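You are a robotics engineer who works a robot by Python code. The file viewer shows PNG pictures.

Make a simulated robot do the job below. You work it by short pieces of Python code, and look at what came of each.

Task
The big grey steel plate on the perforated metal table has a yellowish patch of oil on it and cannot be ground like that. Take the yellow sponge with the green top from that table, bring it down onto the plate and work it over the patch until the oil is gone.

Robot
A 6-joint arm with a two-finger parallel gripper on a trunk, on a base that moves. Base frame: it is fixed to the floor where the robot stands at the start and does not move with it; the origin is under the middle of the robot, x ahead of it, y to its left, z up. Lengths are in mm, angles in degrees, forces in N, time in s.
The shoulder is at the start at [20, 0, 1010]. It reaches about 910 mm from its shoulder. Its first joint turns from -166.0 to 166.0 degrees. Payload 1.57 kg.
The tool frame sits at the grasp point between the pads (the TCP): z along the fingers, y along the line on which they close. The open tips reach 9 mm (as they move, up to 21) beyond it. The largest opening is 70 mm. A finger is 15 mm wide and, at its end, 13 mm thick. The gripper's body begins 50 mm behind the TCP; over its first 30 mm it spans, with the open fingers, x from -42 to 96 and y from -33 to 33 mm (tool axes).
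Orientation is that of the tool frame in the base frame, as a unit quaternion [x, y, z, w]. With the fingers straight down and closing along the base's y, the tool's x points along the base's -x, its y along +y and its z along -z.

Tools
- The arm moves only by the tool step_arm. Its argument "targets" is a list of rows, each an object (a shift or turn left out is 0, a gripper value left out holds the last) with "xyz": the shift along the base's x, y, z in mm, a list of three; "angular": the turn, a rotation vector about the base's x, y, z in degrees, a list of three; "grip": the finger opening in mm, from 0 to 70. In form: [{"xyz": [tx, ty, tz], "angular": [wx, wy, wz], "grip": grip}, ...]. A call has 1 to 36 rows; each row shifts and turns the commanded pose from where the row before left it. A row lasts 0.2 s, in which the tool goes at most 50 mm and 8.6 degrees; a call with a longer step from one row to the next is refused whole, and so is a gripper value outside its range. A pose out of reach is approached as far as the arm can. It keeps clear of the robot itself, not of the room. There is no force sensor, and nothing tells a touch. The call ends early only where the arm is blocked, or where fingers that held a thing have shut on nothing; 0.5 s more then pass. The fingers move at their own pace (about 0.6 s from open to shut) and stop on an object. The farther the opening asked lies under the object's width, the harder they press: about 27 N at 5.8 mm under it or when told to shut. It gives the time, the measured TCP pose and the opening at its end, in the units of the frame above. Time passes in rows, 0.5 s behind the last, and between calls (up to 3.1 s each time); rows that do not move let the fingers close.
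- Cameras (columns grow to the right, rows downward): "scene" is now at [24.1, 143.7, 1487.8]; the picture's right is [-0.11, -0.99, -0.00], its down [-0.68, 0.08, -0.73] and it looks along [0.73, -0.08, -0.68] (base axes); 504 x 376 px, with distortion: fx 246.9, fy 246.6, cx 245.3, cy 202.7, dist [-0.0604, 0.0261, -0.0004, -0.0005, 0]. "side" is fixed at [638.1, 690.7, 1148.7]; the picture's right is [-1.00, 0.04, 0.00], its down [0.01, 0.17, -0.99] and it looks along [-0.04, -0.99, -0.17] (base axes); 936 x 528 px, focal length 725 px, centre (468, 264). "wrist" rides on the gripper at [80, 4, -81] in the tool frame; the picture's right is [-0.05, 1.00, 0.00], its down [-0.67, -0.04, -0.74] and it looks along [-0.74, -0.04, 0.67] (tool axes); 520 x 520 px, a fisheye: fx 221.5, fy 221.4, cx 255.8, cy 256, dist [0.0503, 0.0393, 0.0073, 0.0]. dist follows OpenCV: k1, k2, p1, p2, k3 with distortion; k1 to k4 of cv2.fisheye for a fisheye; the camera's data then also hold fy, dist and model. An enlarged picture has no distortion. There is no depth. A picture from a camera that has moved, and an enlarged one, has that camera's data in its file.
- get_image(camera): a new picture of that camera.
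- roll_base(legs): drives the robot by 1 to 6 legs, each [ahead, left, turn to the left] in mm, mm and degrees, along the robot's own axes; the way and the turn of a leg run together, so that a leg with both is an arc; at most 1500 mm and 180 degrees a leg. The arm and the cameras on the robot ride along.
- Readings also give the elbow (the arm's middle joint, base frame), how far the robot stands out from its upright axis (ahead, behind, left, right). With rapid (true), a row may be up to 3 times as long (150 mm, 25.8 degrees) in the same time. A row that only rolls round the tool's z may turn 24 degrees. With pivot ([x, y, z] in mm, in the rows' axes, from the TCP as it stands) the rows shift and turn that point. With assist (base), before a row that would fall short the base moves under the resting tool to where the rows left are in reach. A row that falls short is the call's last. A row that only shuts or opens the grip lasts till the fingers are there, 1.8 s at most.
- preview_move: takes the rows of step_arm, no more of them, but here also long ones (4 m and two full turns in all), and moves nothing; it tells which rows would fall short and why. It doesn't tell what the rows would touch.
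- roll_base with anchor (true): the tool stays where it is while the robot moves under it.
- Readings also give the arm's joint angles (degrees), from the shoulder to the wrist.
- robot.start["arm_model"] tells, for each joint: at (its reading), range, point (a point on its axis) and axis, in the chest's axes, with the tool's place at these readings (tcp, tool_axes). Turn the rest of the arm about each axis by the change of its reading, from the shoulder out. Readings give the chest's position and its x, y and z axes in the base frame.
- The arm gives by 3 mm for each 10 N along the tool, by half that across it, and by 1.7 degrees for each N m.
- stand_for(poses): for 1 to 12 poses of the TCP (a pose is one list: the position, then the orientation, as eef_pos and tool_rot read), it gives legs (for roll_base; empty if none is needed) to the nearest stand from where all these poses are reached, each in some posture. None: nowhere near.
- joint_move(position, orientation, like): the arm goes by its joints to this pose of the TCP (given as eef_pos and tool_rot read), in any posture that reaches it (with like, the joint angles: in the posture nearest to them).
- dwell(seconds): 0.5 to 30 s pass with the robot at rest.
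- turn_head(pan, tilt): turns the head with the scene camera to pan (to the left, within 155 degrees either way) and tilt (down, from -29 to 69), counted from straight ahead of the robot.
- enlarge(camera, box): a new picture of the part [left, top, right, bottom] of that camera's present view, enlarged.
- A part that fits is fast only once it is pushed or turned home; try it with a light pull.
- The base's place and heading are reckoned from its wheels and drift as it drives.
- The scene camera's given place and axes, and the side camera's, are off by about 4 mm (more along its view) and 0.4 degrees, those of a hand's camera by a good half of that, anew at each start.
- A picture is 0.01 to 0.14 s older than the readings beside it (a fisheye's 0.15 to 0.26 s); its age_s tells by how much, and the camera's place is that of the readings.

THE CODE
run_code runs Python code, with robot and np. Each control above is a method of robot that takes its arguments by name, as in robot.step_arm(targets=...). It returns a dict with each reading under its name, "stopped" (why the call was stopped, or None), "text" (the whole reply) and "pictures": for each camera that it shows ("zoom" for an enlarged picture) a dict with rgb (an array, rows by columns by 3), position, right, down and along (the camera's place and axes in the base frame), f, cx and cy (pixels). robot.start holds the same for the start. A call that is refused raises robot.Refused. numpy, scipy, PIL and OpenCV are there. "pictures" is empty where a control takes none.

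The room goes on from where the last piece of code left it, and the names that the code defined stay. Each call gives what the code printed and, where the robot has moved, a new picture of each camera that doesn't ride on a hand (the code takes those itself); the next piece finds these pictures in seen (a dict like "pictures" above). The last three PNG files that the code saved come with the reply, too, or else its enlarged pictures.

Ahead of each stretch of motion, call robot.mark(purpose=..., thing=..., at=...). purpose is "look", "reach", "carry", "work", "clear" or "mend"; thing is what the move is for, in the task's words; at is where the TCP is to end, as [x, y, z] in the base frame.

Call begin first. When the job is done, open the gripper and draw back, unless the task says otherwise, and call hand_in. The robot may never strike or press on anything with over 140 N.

Request:
begin()

```text
The code runs in /workdir/runs/start0.
time_s: 0.0
eef_pos: [219.8, -358.6, 1128.8]
tool_rot: [0.0, 1.0, 0.0, 0.0]
gripper_width: 69.7
joint angles: [60.9, 2.6, 0.0, 101.4, 0.0, 76.1, -60.9]
elbow: [42.6, -48.9, 1370.2]
robot x, y, heading: [-3.5, 1.5, 0.1]
stands out: [326.0, 325.0, 285.0, 412.0]
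chest position: [0.5, -0.1, 1008.6]
chest axes: [[1.0, 0.0, -0.0005], [0.0, 1.0, 0.0004], [0.0005, -0.0004, 1.0]]
head pan, tilt: [-6.5, 42.8]
at 0 s; pictures: scene, side
```

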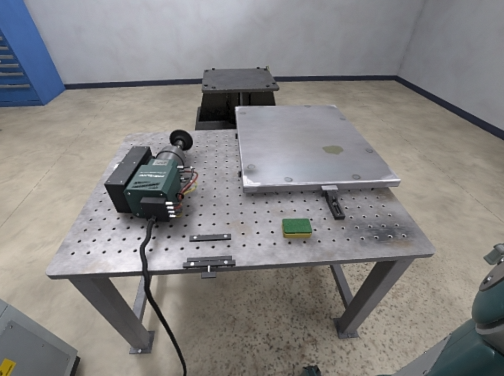

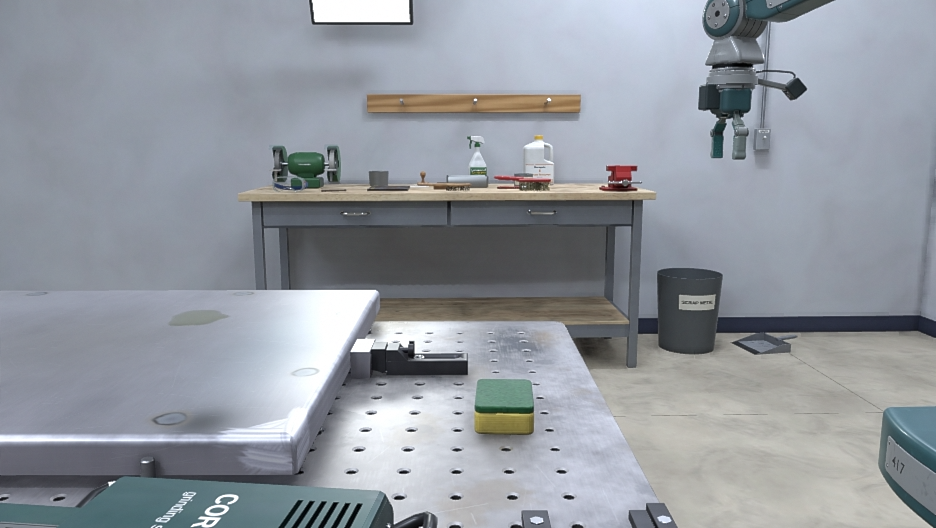

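```python
from PIL import Image
import json
print(robot.start.keys())
print(robot.start["arm_model"])
for k,p in robot.start['pictures'].items():
    print(k,{a:b for a,b in p.items() if a!='rgb'})
def sv(p,n): Image.fromarray(np.asarray(p['rgb']).astype('uint8')).save(n)
z1=robot.enlarge(camera='scene',box=[265,200,329,250])['pictures']['zoom']
z2=robot.enlarge(camera='side',box=[440,350,570,450])['pictures']['zoom']
z3=robot.enlarge(camera='scene',box=[225,90,415,230])['pictures']['zoom']
for i,z in enumerate([z1,z2,z3]):
    sv(z,f'z{i}.png'); print(z['rgb'].shape,{a:b for a,b in z.items() if a!='rgb'})
```

```text
dict_keys(['stopped', 'text', 'time_s', 'eef_pos', 'tool_rot', 'gripper_width', 'joint angles', 'elbow', 'robot x, y, heading', 'stands out', 'chest position', 'chest axes', 'head pan, tilt', 'pictures', 'arm_model'])
{'at': [60.86, 2.55, 0.0, 101.39, 0.02, 76.11, -60.87], 'range': [[-164.0, 164.0], [-84.0, 118.0], [0.0, 0.0], [2.0, 147.0], [-164.0, 164.0], [-115.0, 115.0], [-172.0, 172.0]], 'point': [[19.6, 0.3, -166.4], [19.5, 0.4, 1.1], [21.8, -3.8, 109.7], [45.7, -46.8, 361.3], [104.2, -151.8, 370.6], [219.3, -358.1, 312.2], [219.3, -358.1, 242.2]], 'axis': [[0.0005, -0.0004, -1.0], [0.8735, 0.4869, 0.0003], [0.0, 0.0, 0.0], [0.8735, 0.4869, 0.0003], [0.4727, -0.8478, -0.2404], [0.8735, 0.4868, 0.0006], [0.0004, 0.0005, -1.0]], 'slides': [False, False, False, False, False, False, False], 'tcp': [219.3, -358.0, 121.1], 'tool_axes': [[-1.0, 0.0, -0.0004], [0.0, 1.0, 0.0005], [0.0004, 0.0005, -1.0]]}
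scene {'position': array([  24.1,  143.7, 1487.8]), 'right': array([-1.125e-01, -9.937e-01, -3.000e-04]), 'down': array([-0.6752,  0.0767, -0.7337]), 'along': array([ 0.729 , -0.0823, -0.6795]), 'f': 246.9, 'cx': 245.3, 'cy': 202.7, 'fy': 246.6, 'dist': array([-0.0604,  0.0261, -0.0004, -0.0005,  0.    ]), 'model': 'radial', 'age_s': 0.015}
wrist {'position': array([ 142.1, -353.4, 1209.9]), 'right': array([0.0516, 0.9987, 0.0016]), 'down': array([ 0.6671, -0.0357,  0.7442]), 'along': array([ 0.7433, -0.0374, -0.6681]), 'f': 221.5, 'cx': 255.8, 'cy': 256.0, 'fy': 221.4, 'dist': array([0.0503, 0.0393, 0.0073, 0.    ]), 'model': 'fisheye', 'age_s': 0.228}
side {'position': array([ 638.1,  690.7, 1148.7]), 'right': array([-0.9993,  0.0362,  0.    ]), 'down': array([ 0.0061,  0.1673, -0.9859]), 'along': array([-0.0357, -0.9852, -0.1674]), 'f': 725.3, 'cx': 468.0, 'cy': 264.0, 'age_s': 0.051}
(376, 504, 3) {'position': array([  24.1,  143.7, 1487.8]), 'right': array([-1.125e-01, -9.937e-01, -3.000e-04]), 'down': array([-0.6752,  0.0767, -0.7337]), 'along': array([ 0.729 , -0.0823, -0.6795]), 'f': 1839.4, 'cx': -136.1, 'cy': 19.8, 'age_s': 0.015}
(528, 936, 3) {'position': array([ 638.1,  690.7, 1148.7]), 'right': array([-0.9993,  0.0362,  0.    ]), 'down': array([ 0.0061,  0.1673, -0.9859]), 'along': array([-0.0357, -0.9852, -0.1674]), 'f': 3829.8, 'cx': 272.6, 'cy': -454.1, 'age_s': 0.051}
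(376, 504, 3) {'position': array([  24.1,  143.7, 1487.8]), 'right': array([-1.125e-01, -9.937e-01, -3.000e-04]), 'down': array([-0.6752,  0.0767, -0.7337]), 'along': array([ 0.729 , -0.0823, -0.6795]), 'f': 636.2, 'cx': 52.7, 'cy': 301.7, 'age_s': 0.015}
at 0 s; pictures: z0.png, z1.png, z2.png
```

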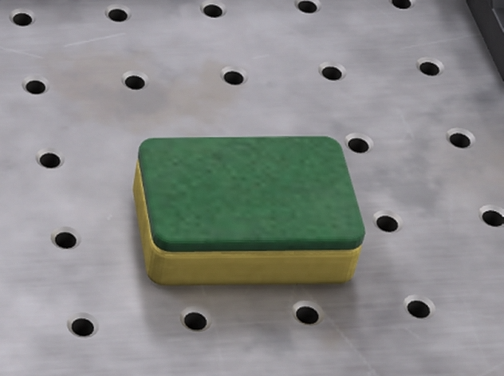

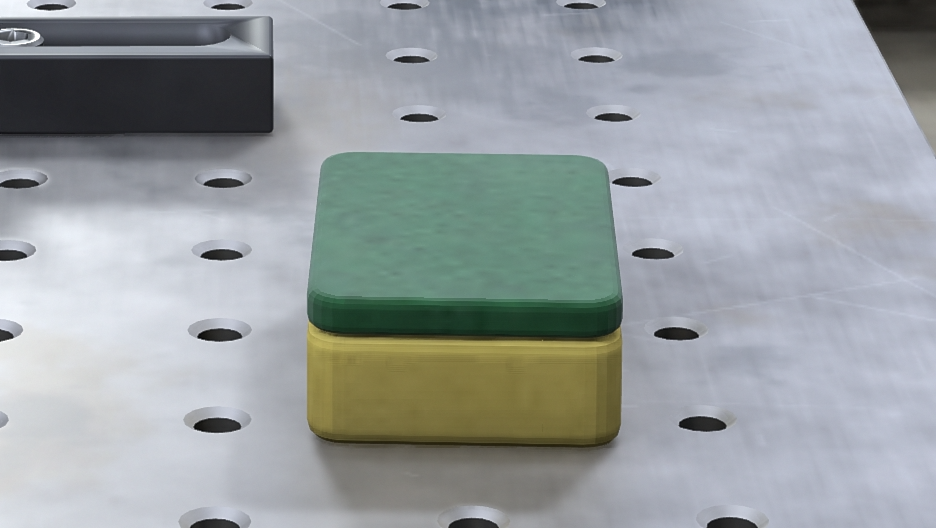

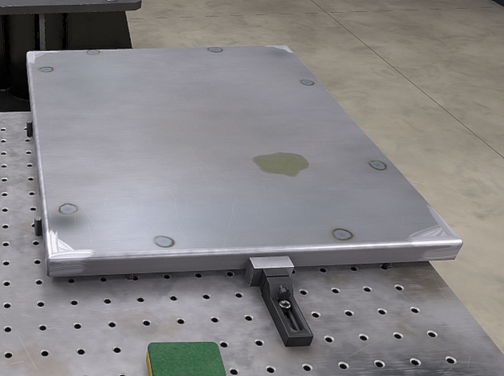

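```python
z4=robot.enlarge(camera='scene',box=[305,130,369,175])['pictures']['zoom']
z5=robot.enlarge(camera='side',box=[130,275,290,355])['pictures']['zoom']
z6=robot.enlarge(camera='side',box=[110,270,470,480])['pictures']['zoom']
for i,z in enumerate([z4,z5,z6]):
    sv(z,f'z{i}.png'); print(z['rgb'].shape,{a:b for a,b in z.items() if a!='rgb'})
```

```text
(376, 504, 3) {'position': array([  24.1,  143.7, 1487.8]), 'right': array([-1.125e-01, -9.937e-01, -3.000e-04]), 'down': array([-0.6752,  0.0767, -0.7337]), 'along': array([ 0.729 , -0.0823, -0.6795]), 'f': 1882.0, 'cx': -457.2, 'cy': 576.9, 'age_s': 0.015}
(528, 936, 3) {'position': array([ 638.1,  690.7, 1148.7]), 'right': array([-0.9993,  0.0362,  0.    ]), 'down': array([ 0.0061,  0.1673, -0.9859]), 'along': array([-0.0357, -0.9852, -0.1674]), 'f': 4243.2, 'cx': 1977.3, 'cy': -34.3, 'age_s': 0.051}
(528, 936, 3) {'position': array([ 638.1,  690.7, 1148.7]), 'right': array([-0.9993,  0.0362,  0.    ]), 'down': array([ 0.0061,  0.1673, -0.9859]), 'along': array([-0.0357, -0.9852, -0.1674]), 'f': 1823.7, 'cx': 915.5, 'cy': -15.1, 'age_s': 0.051}
at 0 s; pictures: z0.png, z1.png, z2.png
```

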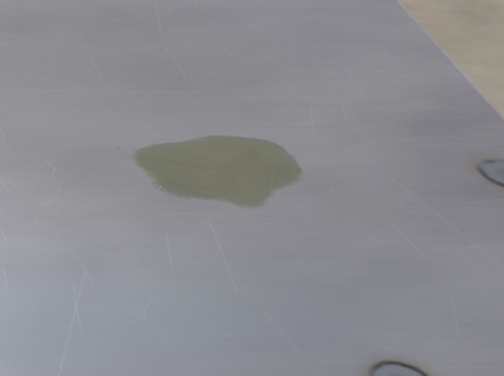

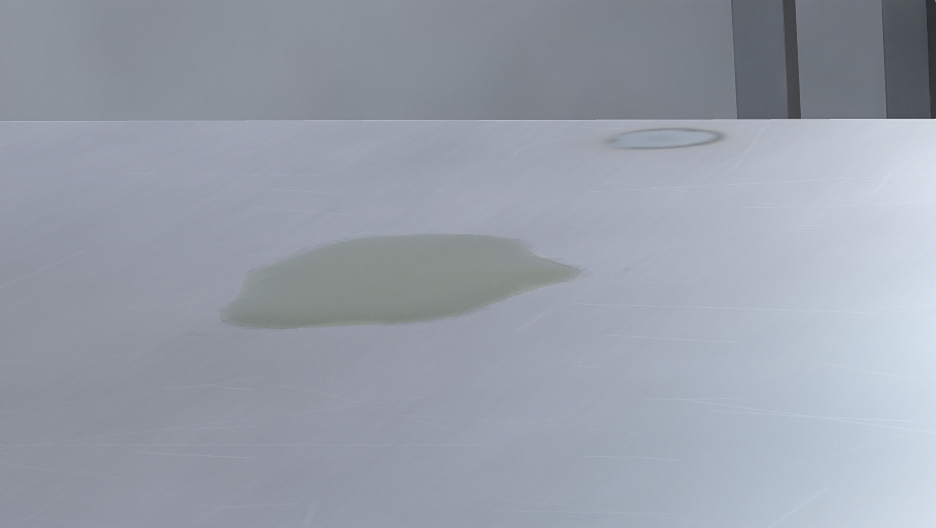

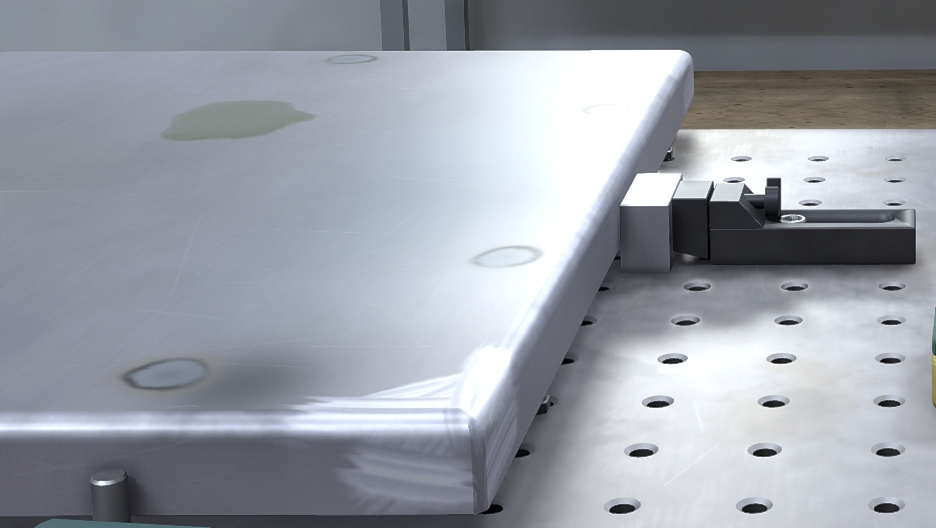

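```python
import cv2
def ray(p,u,v):
    if p.get('model')=='fisheye':
        K=np.array([[p['f'],0,p['cx']],[0,p['fy'],p['cy']],[0,0,1]])
        x,y=cv2.fisheye.undistortPoints(np.array([[[u,v]]],float),K,np.array(p['dist'],float))[0,0]
    elif p.get('model')=='radial':
        K=np.array([[p['f'],0,p['cx']],[0,p['fy'],p['cy']],[0,0,1]])
        x,y=cv2.undistortPoints(np.array([[[u,v]]],float),K,np.array(p['dist'],float))[0,0]
    else:
        x=(u-p['cx'])/p['f'];y=(v-p['cy'])/p['f']
    d=p['along']+x*p['right']+y*p['down']
    return np.array(p['position'],float),d/np.linalg.norm(d)
def tri(*obs):
    A=np.zeros((3,3));b=np.zeros(3);R=[ray(*o) for o in obs]
    for o,d in R:
        M=np.eye(3)-np.outer(d,d);A+=M;b+=M@o
    X=np.linalg.solve(A,b)
    return X.round(1),[round(float(np.linalg.norm(np.cross(X-o,d))),1) for o,d in R]
def onz(p,u,v,z):
    o,d=ray(p,u,v);return (o+d*(z-o[2])/d[2]).round(1)
def proj(p,X):
    d=np.array(X,float)-p['position'];return (p['cx']+p['f']*(d@p['right'])/(d@p['along']),p['cy']+p['f']*(d@p['down'])/(d@p['along']))
print('tip',tri((z4,252,207),(z5,582,271)))
for a,b in [((377,165),(351,59)),((164,241),(506,257)),((68,209),(165,374)),((342,234),(603,109)),((48,258),(482,415)),((462,240),(690,51))]:
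    print(tri((z3,*a),(z6,*b)))
print('sponge')
for a,b in [((138,138),(308,295)),((153,244),(622,300)),((340,136),(325,151)),((367,240),(606,155))]:
    print(tri((z1,*a),(z2,*b)))
print('bottom',tri((z1,149,285),(z2,620,446)))
print('holes')
for a,b in [((65,239),(474,520)),((49,159),(214,520)),((82,325),(732,520)),((195,320),(703,420)),((307,314),(677,330)),((419,308),(654,251)),((134,81),(217,420)),((233,76),(220,331)),((332,72),(222,251)),((430,67),(223,179))]:
    print(tri((z1,*a),(z2,*b)))
```

```text
tip (array([ 958.6, -393.3,  882.5]), [4.5, 4.5])
(array([ 983. , -565.2,  881. ]), [5.1, 5.1])
(array([ 795.1, -118.7,  883.6]), [2.6, 2.6])
(array([899.2,  19.1, 883.4]), [2.6, 2.6])
(array([ 787.5, -407.1,  881.7]), [5.1, 5.1])
(array([770.1,  66.4, 885.5]), [1.8, 1.8])
(array([ 750.2, -587.5,  881.2]), [4.2, 4.2])
sponge
(array([601.7, -51.2, 865.2]), [3.5, 3.5])
(array([537.9, -43.8, 865.7]), [4.1, 4.1])
(array([ 593.6, -146.1,  863.7]), [3.4, 3.4])
(array([ 529.9, -138.7,  864.5]), [3.6, 3.6])
bottom (array([538.4, -45.2, 834.7]), [3.0, 3.0])
holes
(array([571. , -13.1, 833.3]), [3.2, 3.2])
(array([621.8, -15. , 833.2]), [3.2, 3.2])
(array([520.6, -11. , 833.6]), [3.1, 3.1])
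(array([518.5, -62. , 832.8]), [3.4, 3.4])
(array([ 516.7, -112.9,  832.6]), [3.7, 3.7])
(array([ 514.8, -164.2,  832. ]), [3.8, 3.8])
(array([630.7, -53.4, 851.4]), [12.9, 12.9])
(array([ 628.8, -102.1,  851.5]), [12.7, 12.7])
(array([ 626.9, -151.2,  851.3]), [12.2, 12.2])
(array([ 625.2, -200.1,  851.4]), [11.9, 11.9])
at 0 s; pictures: none, as the robot has not moved
```

```python
sc=robot.start['pictures']['scene']; sd=robot.start['pictures']['side']
for n,u,v,z in [('FL',47,275,833),('FR',435,254,833),('BL',126,134,833),('legL',140,345,0),('legR',346,330,0),('plFR',400,180,882),('plBR',336,105,882),('plBL',235,107,882),('plFL',244,186,882)]:
    print(n,onz(sc,u,v,z))
from scipy.spatial.transform import Rotation as Rot
R0=Rot.from_quat([0,1,0,0])
def q(yaw): return (Rot.from_euler('z',yaw,degrees=True)*R0).as_quat().tolist()
for yaw in (88,-92):
    print(robot.stand_for(poses=[[566,-95,850]+q(yaw)]))
    print(robot.stand_for(poses=[[1060,-385,900]+q(yaw),[940,-385,900]+q(yaw),[1000,-450,950]+q(yaw),[1000,-320,950]+q(yaw)]))
w=robot.get_image(camera='wrist')['pictures']['wrist']
Image.fromarray(w['rgb']).resize((1040,1040),Image.LANCZOS).save('w.png')
Image.fromarray(sc['rgb']).resize((1260,940),Image.LANCZOS).save('sc.png')
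zg=robot.enlarge(camera='side',box=[660,60,820,170])['pictures']['zoom'];sv(zg,'zg.png')
print(proj(zg,robot.start['eef_pos']))
```

```text
FL [472.8 698.6 833. ]
FR [ 411.2 -523.5  833. ]
BL [1377.9  676.4  833. ]
legL [529.5 674.7  -0. ]
legR [ 477.4 -493.    -0. ]
plFR [ 738.5 -576.2  882. ]
plBR [1535.3 -619.6  882. ]
plBL [1564.7   34.7  882. ]
plFL [769.9  64.6 882. ]
{'stopped': None, 'text': 'legs: []', 'legs': [], 'pictures': {}}
{'stopped': None, 'text': 'legs: [[750.0, -825.0, 0.0]]', 'legs': [[750.0, -825.0, 0.0]], 'pictures': {}}
{'stopped': None, 'text': 'legs: []', 'legs': [], 'pictures': {}}
{'stopped': None, 'text': 'legs: [[750.0, -825.0, 0.0]]', 'legs': [[750.0, -825.0, 0.0]], 'pictures': {}}
(np.float64(420.0449723470682), np.float64(454.7265863881538))
at 0 s; pictures: scene, side, w.png, sc.png, zg.png
```

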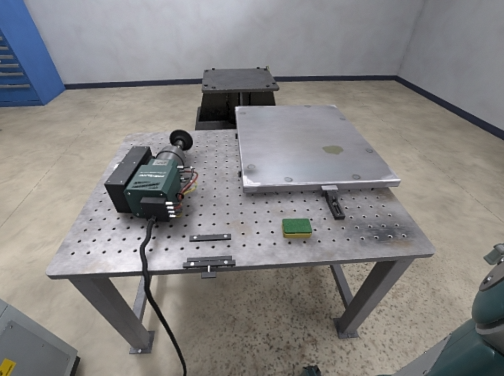

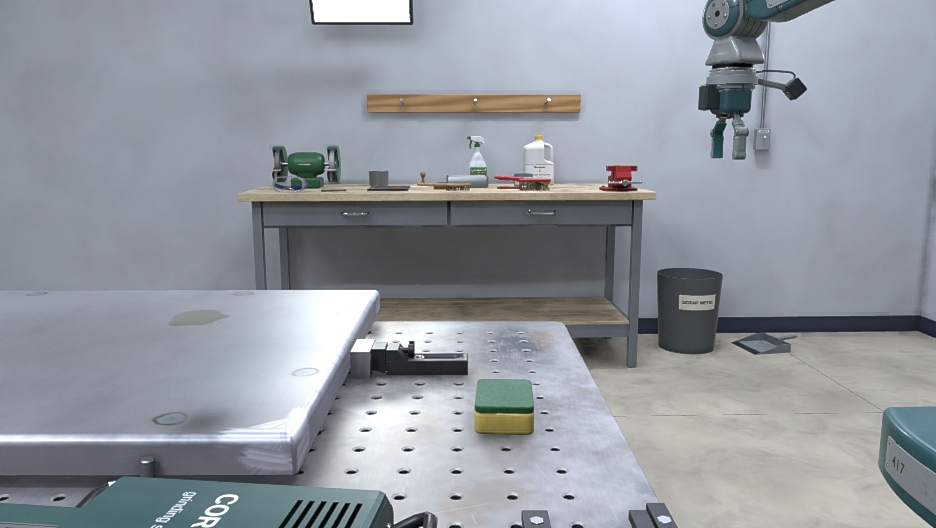

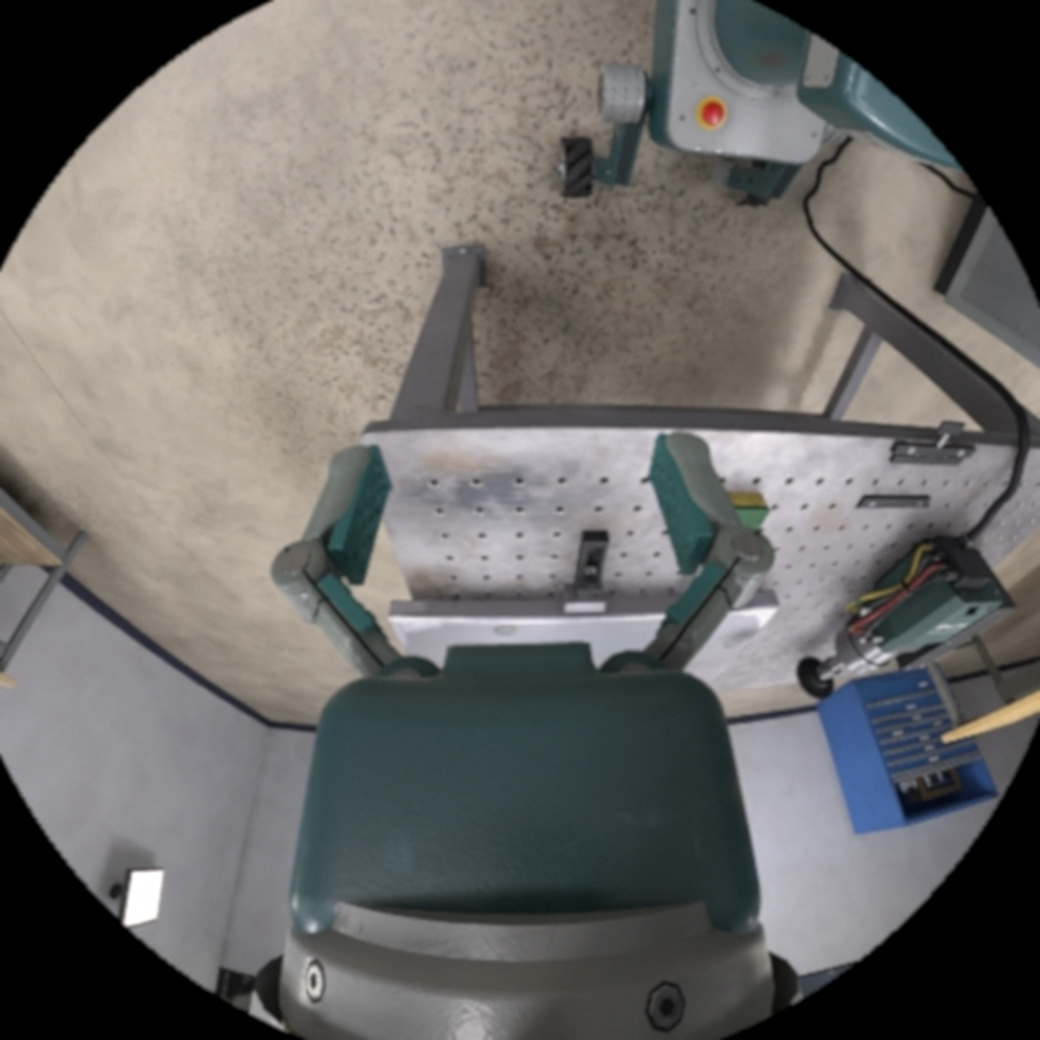

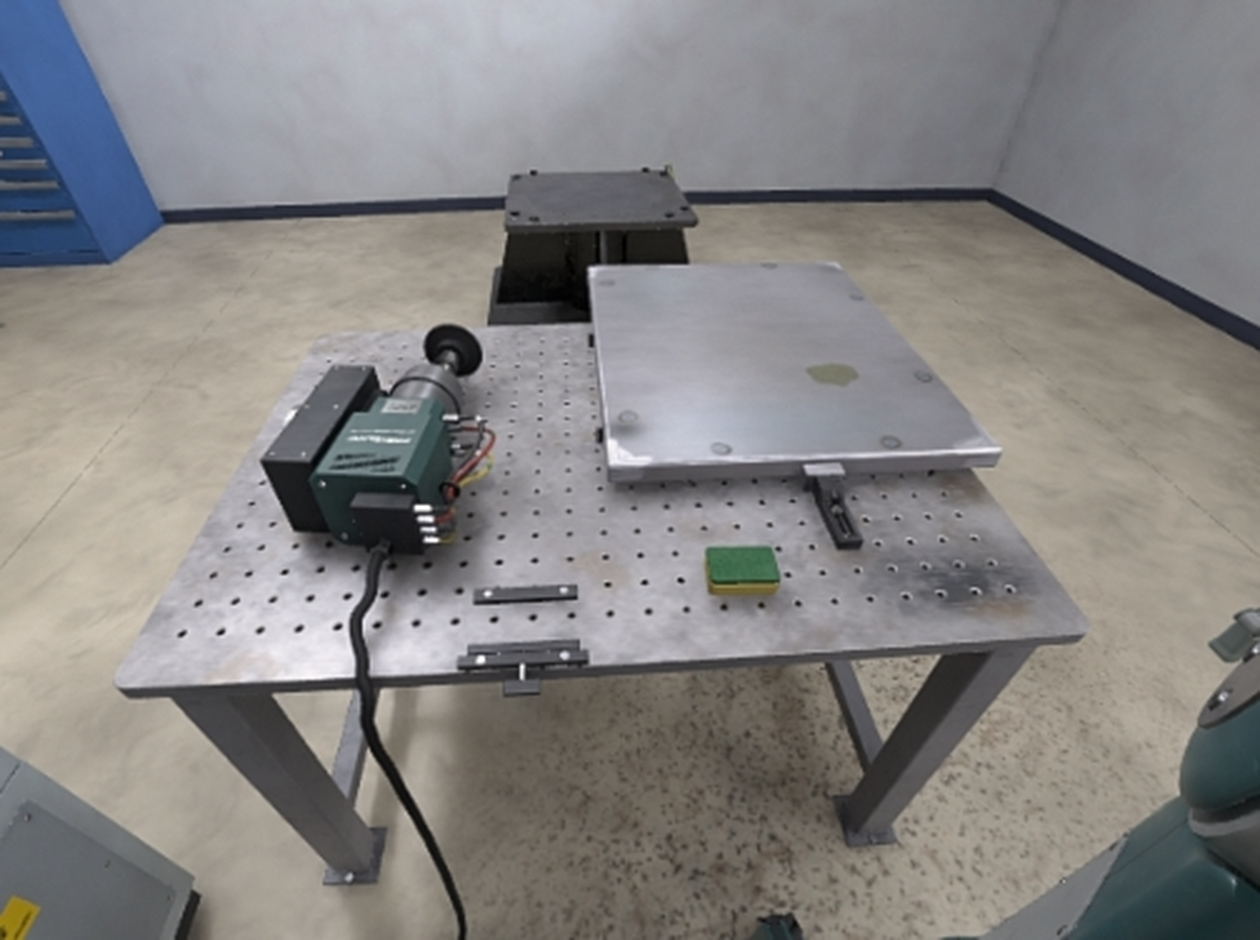

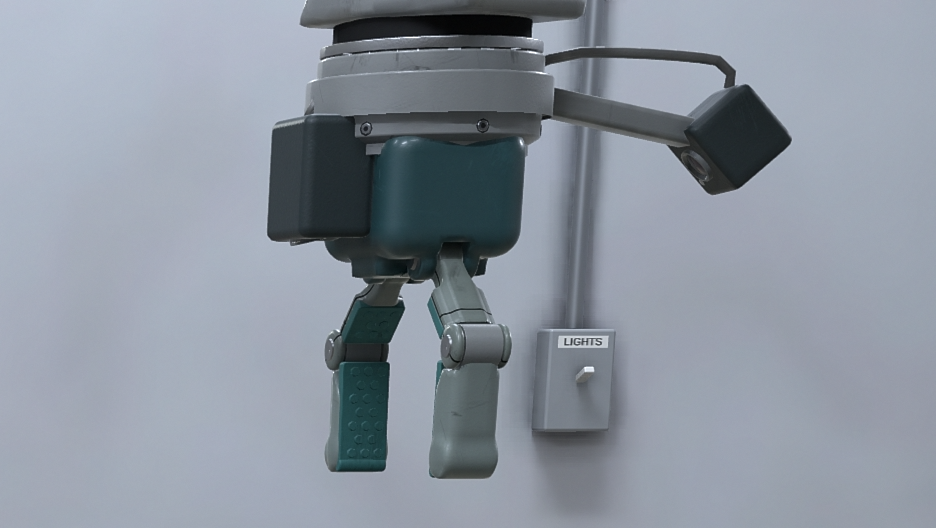

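```python
def biggest(mask):
    cs,_=cv2.findContours(mask.astype('uint8'),cv2.RETR_EXTERNAL,cv2.CHAIN_APPROX_NONE)
    return max(cs,key=cv2.contourArea)[:,0,:]
for nm,z in (('scene',z4),('side',z5)):
    im=cv2.GaussianBlur(z['rgb'].astype('float32'),(0,0),1.2)
    m=(im[...,1]-im[...,2])>3
    if nm=='scene': m[:,340:]=0
    else: m[:200]=0
    c=biggest(m)
    P=np.array([onz(z,u,v,882.5) for u,v in c])
    print(nm,P.min(0),P.max(0),P.mean(0)); print(P[::len(P)//16,:2].tolist())
    if nm=='scene': patch_sc=P
    else: patch_sd=P
# sponge top edges
for nm,z,a,b in [('far',z1,(155,137.5),(325,136)),('near',z1,(170,242),(350,239)),('left',z1,(139,152),(151,230)),('right',z1,(342,147),(364,228)),
                 ('s +x',z2,(321,168),(309,283)),('s -x',z2,(608,170),(621,287)),('s +y',z2,(340,296),(590,301)),('s -y',z2,(350,152),(580,155))]:
    A=onz(z,*a,864.5);B=onz(z,*b,864.5);d=B-A
    print(nm,A,B,np.degrees(np.arctan2(d[1],d[0])).round(1))
def rows_to(p0,p1,rv=(0,0,0),n=None,grip=None,vmax=45,wmax=8):
    d=np.array(p1,float)-np.array(p0,float);rv=np.array(rv,float)
    if n is None:
        n=2
        while True:
            w=prof(n)
            if w.max()*np.linalg.norm(d)<=vmax and w.max()*np.linalg.norm(rv)<=wmax: break
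            n+=1
    w=prof(n)
    out=[]
    for k in w:
        r={'xyz':(d*k).tolist(),'angular':(rv*k).tolist()}
        if grip is not None: r['grip']=grip
        out.append(r)
    return out
def prof(n):
    i=np.arange(n);w=np.minimum(np.minimum(i+1,n-i),2.5).astype(float);return w/w.sum()
rows=rows_to(robot.start['eef_pos'],[565,-95,925],(0,0,85),grip=70)
print(len(rows),robot.preview_move(targets=rows)['text'])
```

```text
scene [ 951.4 -437.   882.5] [1034.4 -338.2  882.5] [ 997.18034188 -386.42735043  882.5       ]
[[1034.4, -394.6], [1029.9, -379.1], [1029.0, -365.1], [1025.7, -350.2], [1006.4, -338.2], [983.3, -342.6], [969.6, -350.8], [964.9, -362.2], [959.1, -373.2], [953.3, -384.0], [954.0, -397.5], [971.3, -417.2], [985.7, -435.3], [1009.8, -435.8], [1024.3, -428.0], [1029.4, -416.3], [1033.3, -404.0]]
side [ 970.1 -428.3  882.5] [1035.6 -354.8  882.5] [1007.39876126 -388.22421171  882.5       ]
[[1019.2, -428.3], [1025.2, -417.2], [1025.1, -410.6], [1020.4, -389.8], [1019.6, -377.2], [1025.3, -368.1], [1032.7, -362.3], [1022.1, -354.9], [1009.4, -357.4], [997.0, -361.0], [985.7, -368.7], [981.9, -380.0], [972.9, -396.7], [981.4, -412.3], [995.6, -412.8], [1008.3, -416.6], [1016.0, -420.3]]
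far [597.2 -57.6 864.5] [ 589.2 -136.7  864.5] -95.8
near [534.2 -49.7 864.5] [ 527.  -129.2  864.5] -95.2
left [589.  -48.2 864.5] [542.  -43.  864.5] 173.7
right [ 581.5 -142.5  864.5] [ 532.5 -137.3  864.5] 173.9
s +x [ 597.  -140.1  864.5] [603.1 -67.4 864.5] 85.2
s -x [ 532.2 -136.4  864.5] [538.6 -62.7 864.5] 85.0
s +y [597.  -59.7 864.5] [545.9 -55.  864.5] 174.7
s -y [ 589.8 -151.1  864.5] [ 537.3 -147.1  864.5] 175.6
13 every row is in reach
at 0 s; pictures: scene, side
```

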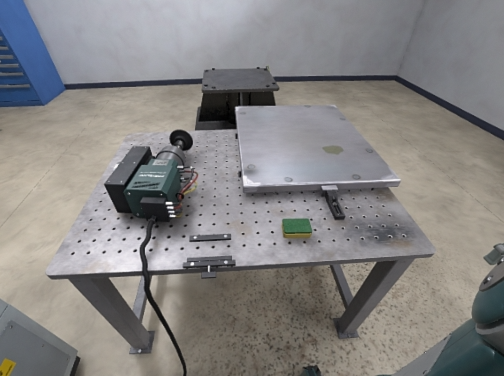

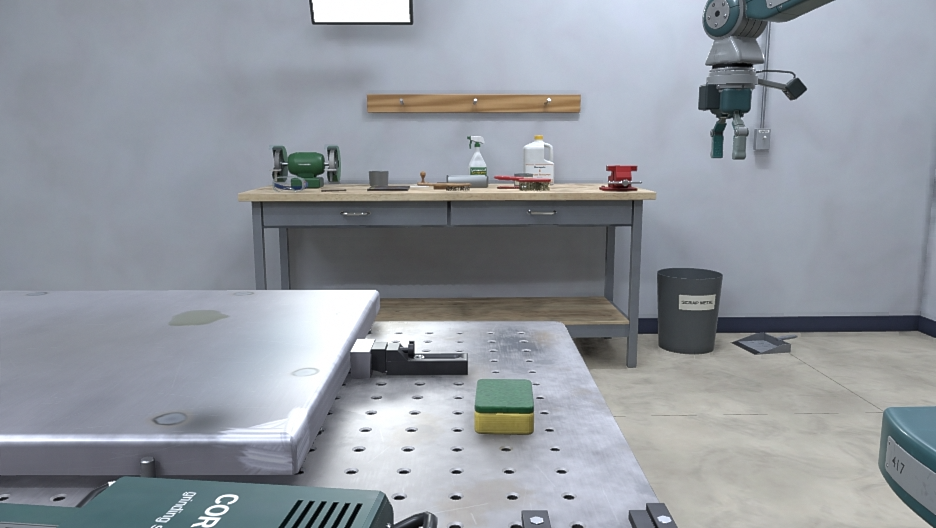

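```python
robot.mark(purpose='reach',thing='yellow sponge with the green top',at=[565,-95,853])
cmd=np.array([565,-95,900.])
r=robot.step_arm(targets=rows_to(robot.start['eef_pos'],cmd,(0,0,84.6),grip=70))
print(r['text'])
w1=robot.get_image(camera='wrist')['pictures']['wrist']
Image.fromarray(w1['rgb']).resize((1040,1040),Image.LANCZOS).save('w.png')
s1=robot.enlarge(camera='side',box=[400,310,610,445])['pictures']['zoom'];sv(s1,'s.png')
c1=robot.enlarge(camera='scene',box=[255,180,345,250])['pictures']['zoom'];sv(c1,'c.png')
print(proj(s1,r['eef_pos']),proj(c1,r['eef_pos']),s1['f'])
```

```text
time_s: 3.8
eef_pos: [564.6, -94.6, 901.1]
tool_rot: [-0.674, 0.739, 0.001, -0.001]
gripper_width: 69.7
joint angles: [10.0, 35.9, 0.0, 91.3, 0.2, 52.9, -94.8]
elbow: [259.8, -42.7, 1280.9]
joints allow a turn about the tool's z of: [260.0, -70.0]
robot x, y, heading: [-3.5, 1.5, 0.1]
stands out: [617.0, 324.0, 285.0, 285.0]
chest position: [1.5, 1.2, 1008.3]
chest axes: [[1.0, 0.0, -0.0015], [0.0, 1.0, -0.0003], [0.0015, 0.0003, 1.0]]
head pan, tilt: [-6.5, 42.8]
(np.float64(479.4837169146184), np.float64(209.6159425239812)) (np.float64(244.02636143109422), np.float64(198.51961717476678)) 2836.9
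at 4 s; pictures: scene, side, w.png, s.png, c.png
```

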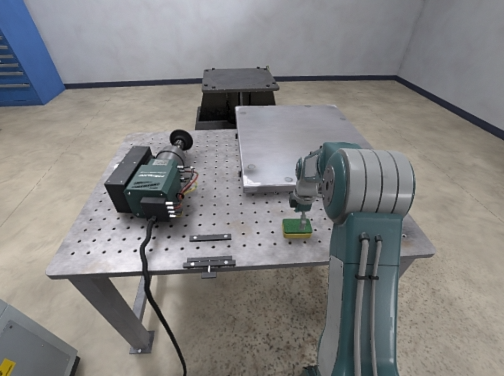

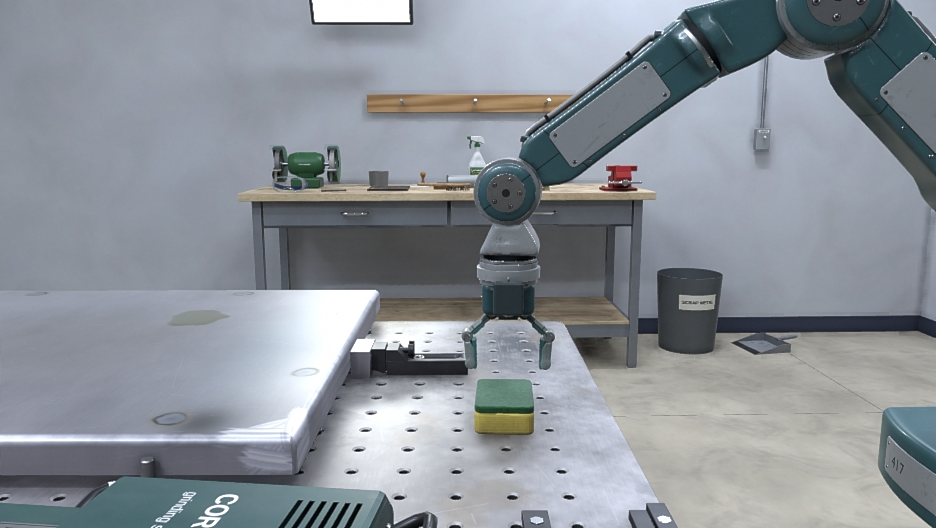

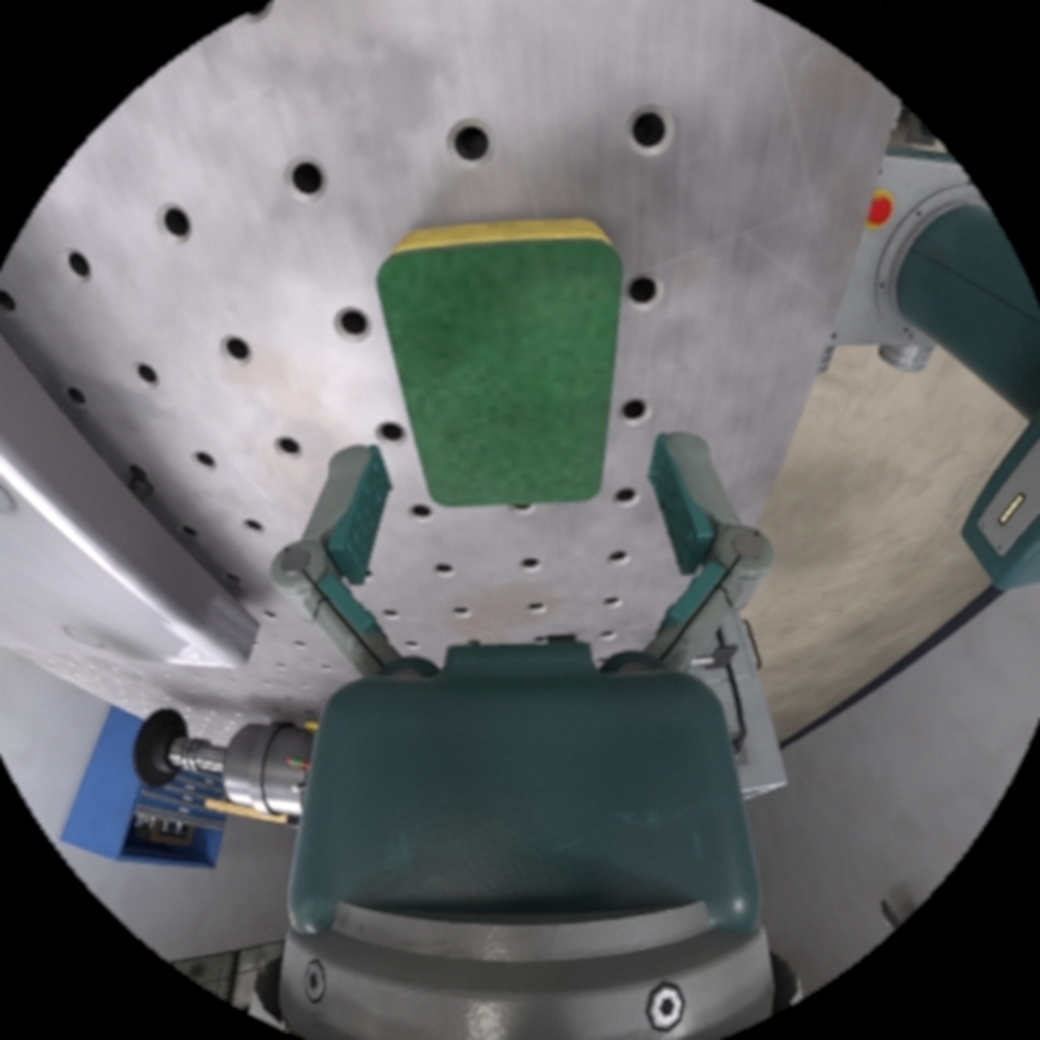

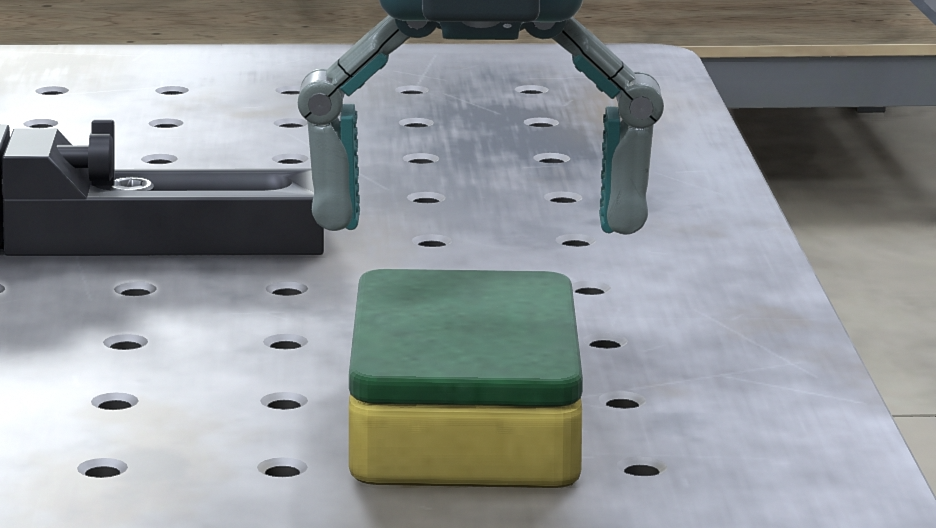

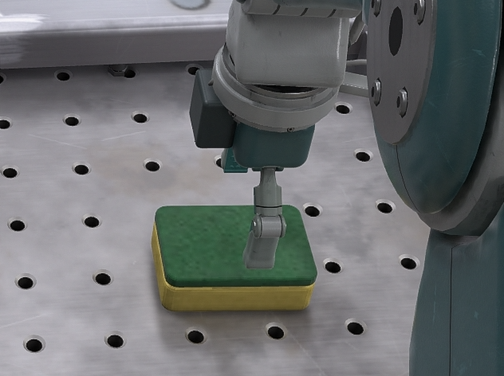

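```python
def W(u,v): return (u/2-0.25,v/2-0.25)
for z in (860,864):
    print(z)
    for nm,a in [('+x',(380,290)),('+x',(403,385)),('+x',(428,488)),('-x',(622,275)),('-x',(612,385)),('-x',(601,482)),('-y',(420,248)),('-y',(580,238)),('+y',(450,506)),('+y',(580,501))]:
        print(nm,onz(w1,*W(*a),z))
H=[(649,130),(471,142),(308,177),(176,221),(643,290),(353,323),(237,349),(634,409),(391,432),(289,446),(625,495),(421,511)]
for z in (829,833):
    print([onz(w1,*W(*h),z)[:2].tolist() for h in H])
# pads in wrist
print('tips',onz(w1,*W(377,447),892),onz(w1,*W(391,487),892),onz(w1,*W(659,436),892),onz(w1,*W(649,477),892))
# side
def ony(p,u,v,y):
    o,d=ray(p,u,v);return (o+d*(y-o[1])/d[1]).round(1)
print('side pads',ony(s1,359,222,-98),ony(s1,600,225,-91), 'tips',ony(s1,335,231,-91),ony(s1,626,234,-84))
print('side sponge mid',ony(s1,354,322,-98),ony(s1,578,325,-92))
print(tri((w1,*W(634,409)),(s1,622,401)),tri((w1,*W(643,290)),(s1,622,401)),tri((w1,*W(643,290)),(s1,605,342)))
print(tri((w1,*W(634,409)),(z1,307,314)),tri((w1,*W(643,290)),(z1,419,308)),tri((w1,*W(643,290)),(z1,307,314)))
```

```text
860
+x [ 596.7 -135.8  860. ]
+x [ 599.3 -103.4  860. ]
+x [604.1 -56.  860. ]
-x [ 529.1 -130.   860. ]
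-x [532.4 -93.5 860. ]
-x [536.3 -49.4 860. ]
-y [ 582.3 -145.2  860. ]
-y [ 540.1 -141.4  860. ]
+y [598.  -44.5 860. ]
+y [544.9 -39.6 860. ]
864
+x [ 595.3 -137.1  864. ]
+x [ 597.9 -105.7  864. ]
+x [602.5 -59.9 864. ]
-x [ 529.9 -131.4  864. ]
-x [533.1 -96.1 864. ]
-x [536.9 -53.4 864. ]
-y [ 581.4 -146.1  864. ]
-y [ 540.6 -142.5  864. ]
+y [596.6 -48.7 864. ]
+y [545.2 -44.  864. ]
[[513.4, -165.7], [566.5, -167.9], [619.1, -169.6], [672.6, -171.5], [515.2, -112.9], [621.7, -116.3], [674.8, -118.0], [517.4, -60.2], [623.6, -63.3], [676.4, -65.0], [519.4, -7.1], [625.4, -10.4]]
[[514.4, -165.9], [566.2, -168.1], [617.4, -169.7], [669.5, -171.5], [516.3, -114.5], [619.9, -117.8], [671.7, -119.5], [518.3, -63.2], [621.8, -66.2], [673.3, -67.8], [520.3, -11.4], [623.5, -14.7]]
tips [ 600.6 -104.1  892. ] [601.9 -88.7 892. ] [525.1 -96.9 892. ] [526.7 -81.8 892. ]
side pads [599.2 -98.  896.7] [530.1 -91.  897.2] tips [606.4 -91.  896.3] [523.6 -84.  896.7]
side sponge mid [600.6 -98.  866.5] [535.9 -92.  866.9]
(array([523.7, -76. , 850.1]), [1.3, 1.3]) (array([ 518. , -115.4,  834.7]), [1.3, 1.3]) (array([ 522.3, -121.8,  851. ]), [1.5, 1.5])
(array([512.2, -93.4, 854.4]), [17.2, 17.2]) (array([ 509.3, -138.3,  853.4]), [19.7, 19.7]) (array([ 515.3, -112.5,  828.5]), [0.3, 0.3])
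at 4 s; pictures: none, as the robot has not moved
```

```python
robot.mark(purpose='reach',thing='yellow sponge with the green top',at=[568.1,-96,851])
rows=[{'xyz':[2.2,-0.7,-8]},{'xyz':[0.9,-0.3,-12]},{'xyz':[0,0,-13]},{'xyz':[0,0,-10]},{'xyz':[0,0,-6]},{'xyz':[0,0,0]},{'grip':50}]
r=robot.step_arm(targets=rows);print(r['text'])
cmd=cmd+np.array([3.1,-1,-49]); grasp=r
w2=robot.get_image(camera='wrist')['pictures']['wrist']
Image.fromarray(w2['rgb']).resize((1040,1040),Image.LANCZOS).save('w.png')
s2=robot.enlarge(camera='side',box=[400,310,610,445])['pictures']['zoom'];sv(s2,'s.png')
```

```text
time_s: 6.1
eef_pos: [569.9, -96.0, 853.6]
tool_rot: [-0.674, 0.739, 0.001, -0.001]
gripper_width: 51.0
joint angles: [10.0, 40.9, 0.0, 91.3, 0.1, 47.9, -94.8]
elbow: [280.5, -47.5, 1258.2]
joints allow a turn about the tool's z of: [260.0, -70.0]
robot x, y, heading: [-3.5, 1.5, 0.1]
stands out: [622.0, 324.0, 285.0, 285.0]
chest position: [1.4, 1.2, 1008.3]
chest axes: [[1.0, 0.0, -0.0013], [0.0, 1.0, -0.0003], [0.0013, 0.0003, 1.0]]
head pan, tilt: [-6.5, 42.8]
at 6 s; pictures: scene, side, w.png, s.png
```

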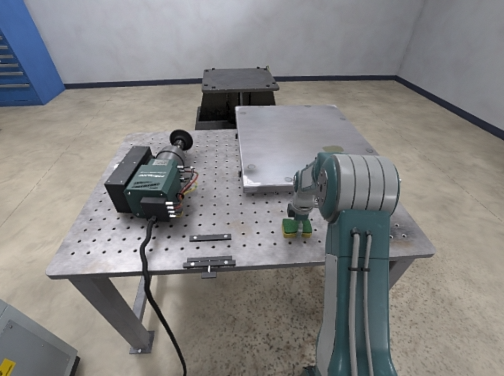

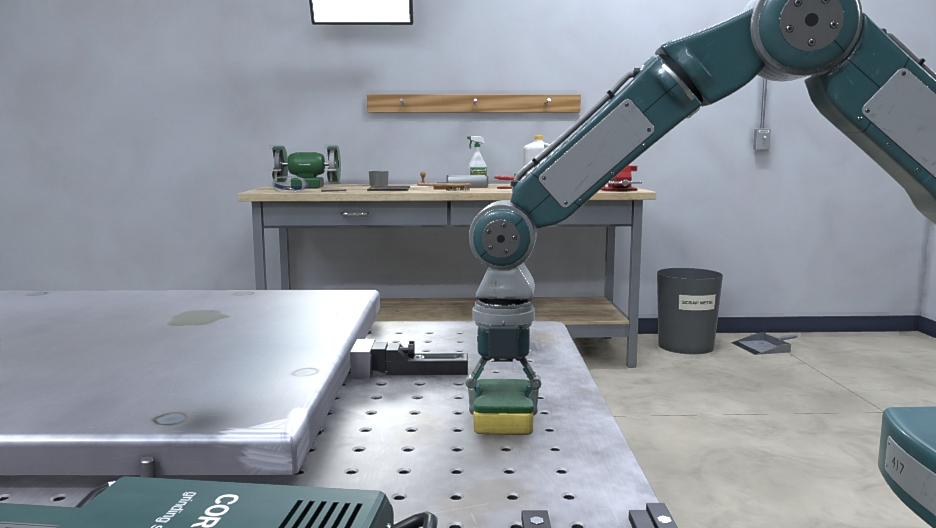

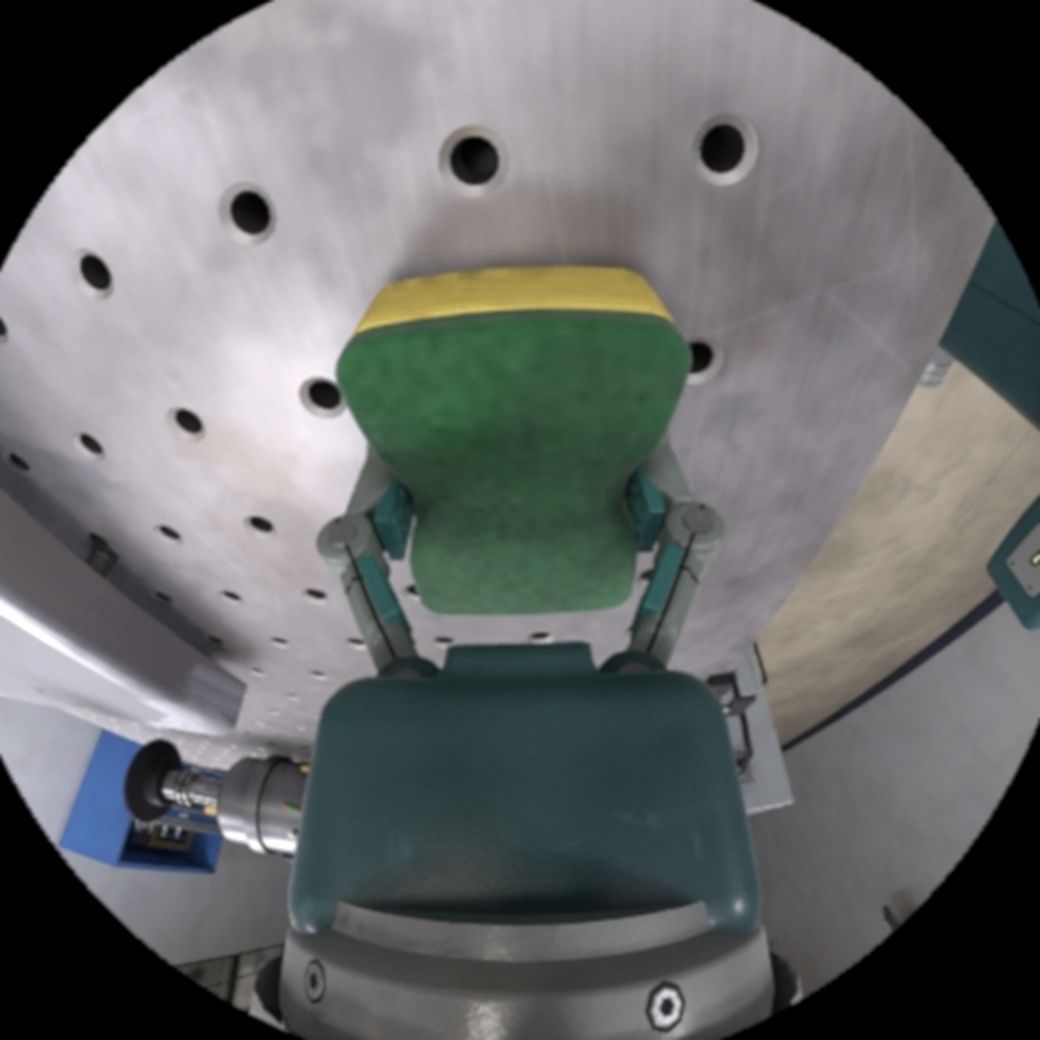

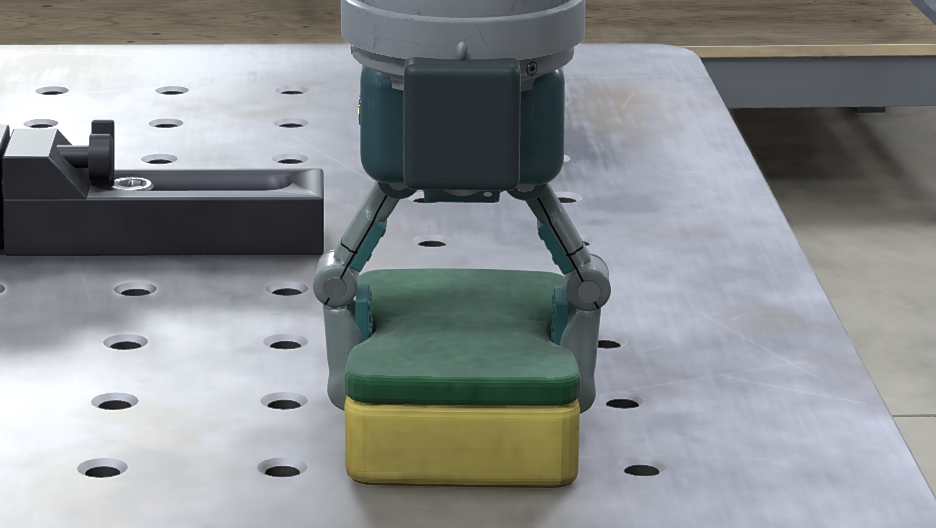

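```python
print('tips',ony(s2,338,409,-92),ony(s2,586,411,-86),'bottom',ony(s2,460,485,-48))
print('foot',[onz(sc,u/2.5,v/2.5,0).tolist() for u,v in [(846,845),(897,843),(835,797)]])
robot.mark(purpose='carry',thing='yellow sponge with the green top',at=[568,-96,961])
rows=[{'xyz':[0,0,12]},{'xyz':[0,0,25]},{'xyz':[0,0,33],'grip':45},{'xyz':[0,0,27]},{'xyz':[0,0,13]}]
r=robot.step_arm(targets=rows);print(r['text']);lift=r
cmd=cmd+np.array([0,0,110])
w3=robot.get_image(camera='wrist')['pictures']['wrist']
Image.fromarray(w3['rgb']).resize((1040,1040),Image.LANCZOS).save('w.png')
s3=robot.enlarge(camera='side',box=[400,230,610,365])['pictures']['zoom'];sv(s3,'s.png')
```

```text
tips [605.5 -92.  842.3] [534. -86. 843.] bottom [573.6 -48.  837. ]
foot [[441.2, -432.8, 0.0], [430.2, -550.0, -0.0], [548.2, -446.9, -0.0]]
time_s: 7.5
eef_pos: [569.8, -94.5, 961.1]
tool_rot: [-0.674, 0.739, 0.0, -0.001]
gripper_width: 42.8
joint angles: [10.0, 32.3, 0.0, 86.9, 0.0, 61.0, -94.7]
elbow: [241.6, -39.6, 1299.0]
joints allow a turn about the tool's z of: [260.0, -70.0]
robot x, y, heading: [-3.5, 1.5, 0.1]
stands out: [619.0, 324.0, 285.0, 285.0]
chest position: [1.5, 1.2, 1008.3]
chest axes: [[1.0, 0.0, -0.0015], [0.0, 1.0, -0.0003], [0.0015, 0.0003, 1.0]]
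head pan, tilt: [-6.5, 42.8]
at 8 s; pictures: scene, side, w.png, s.png
```

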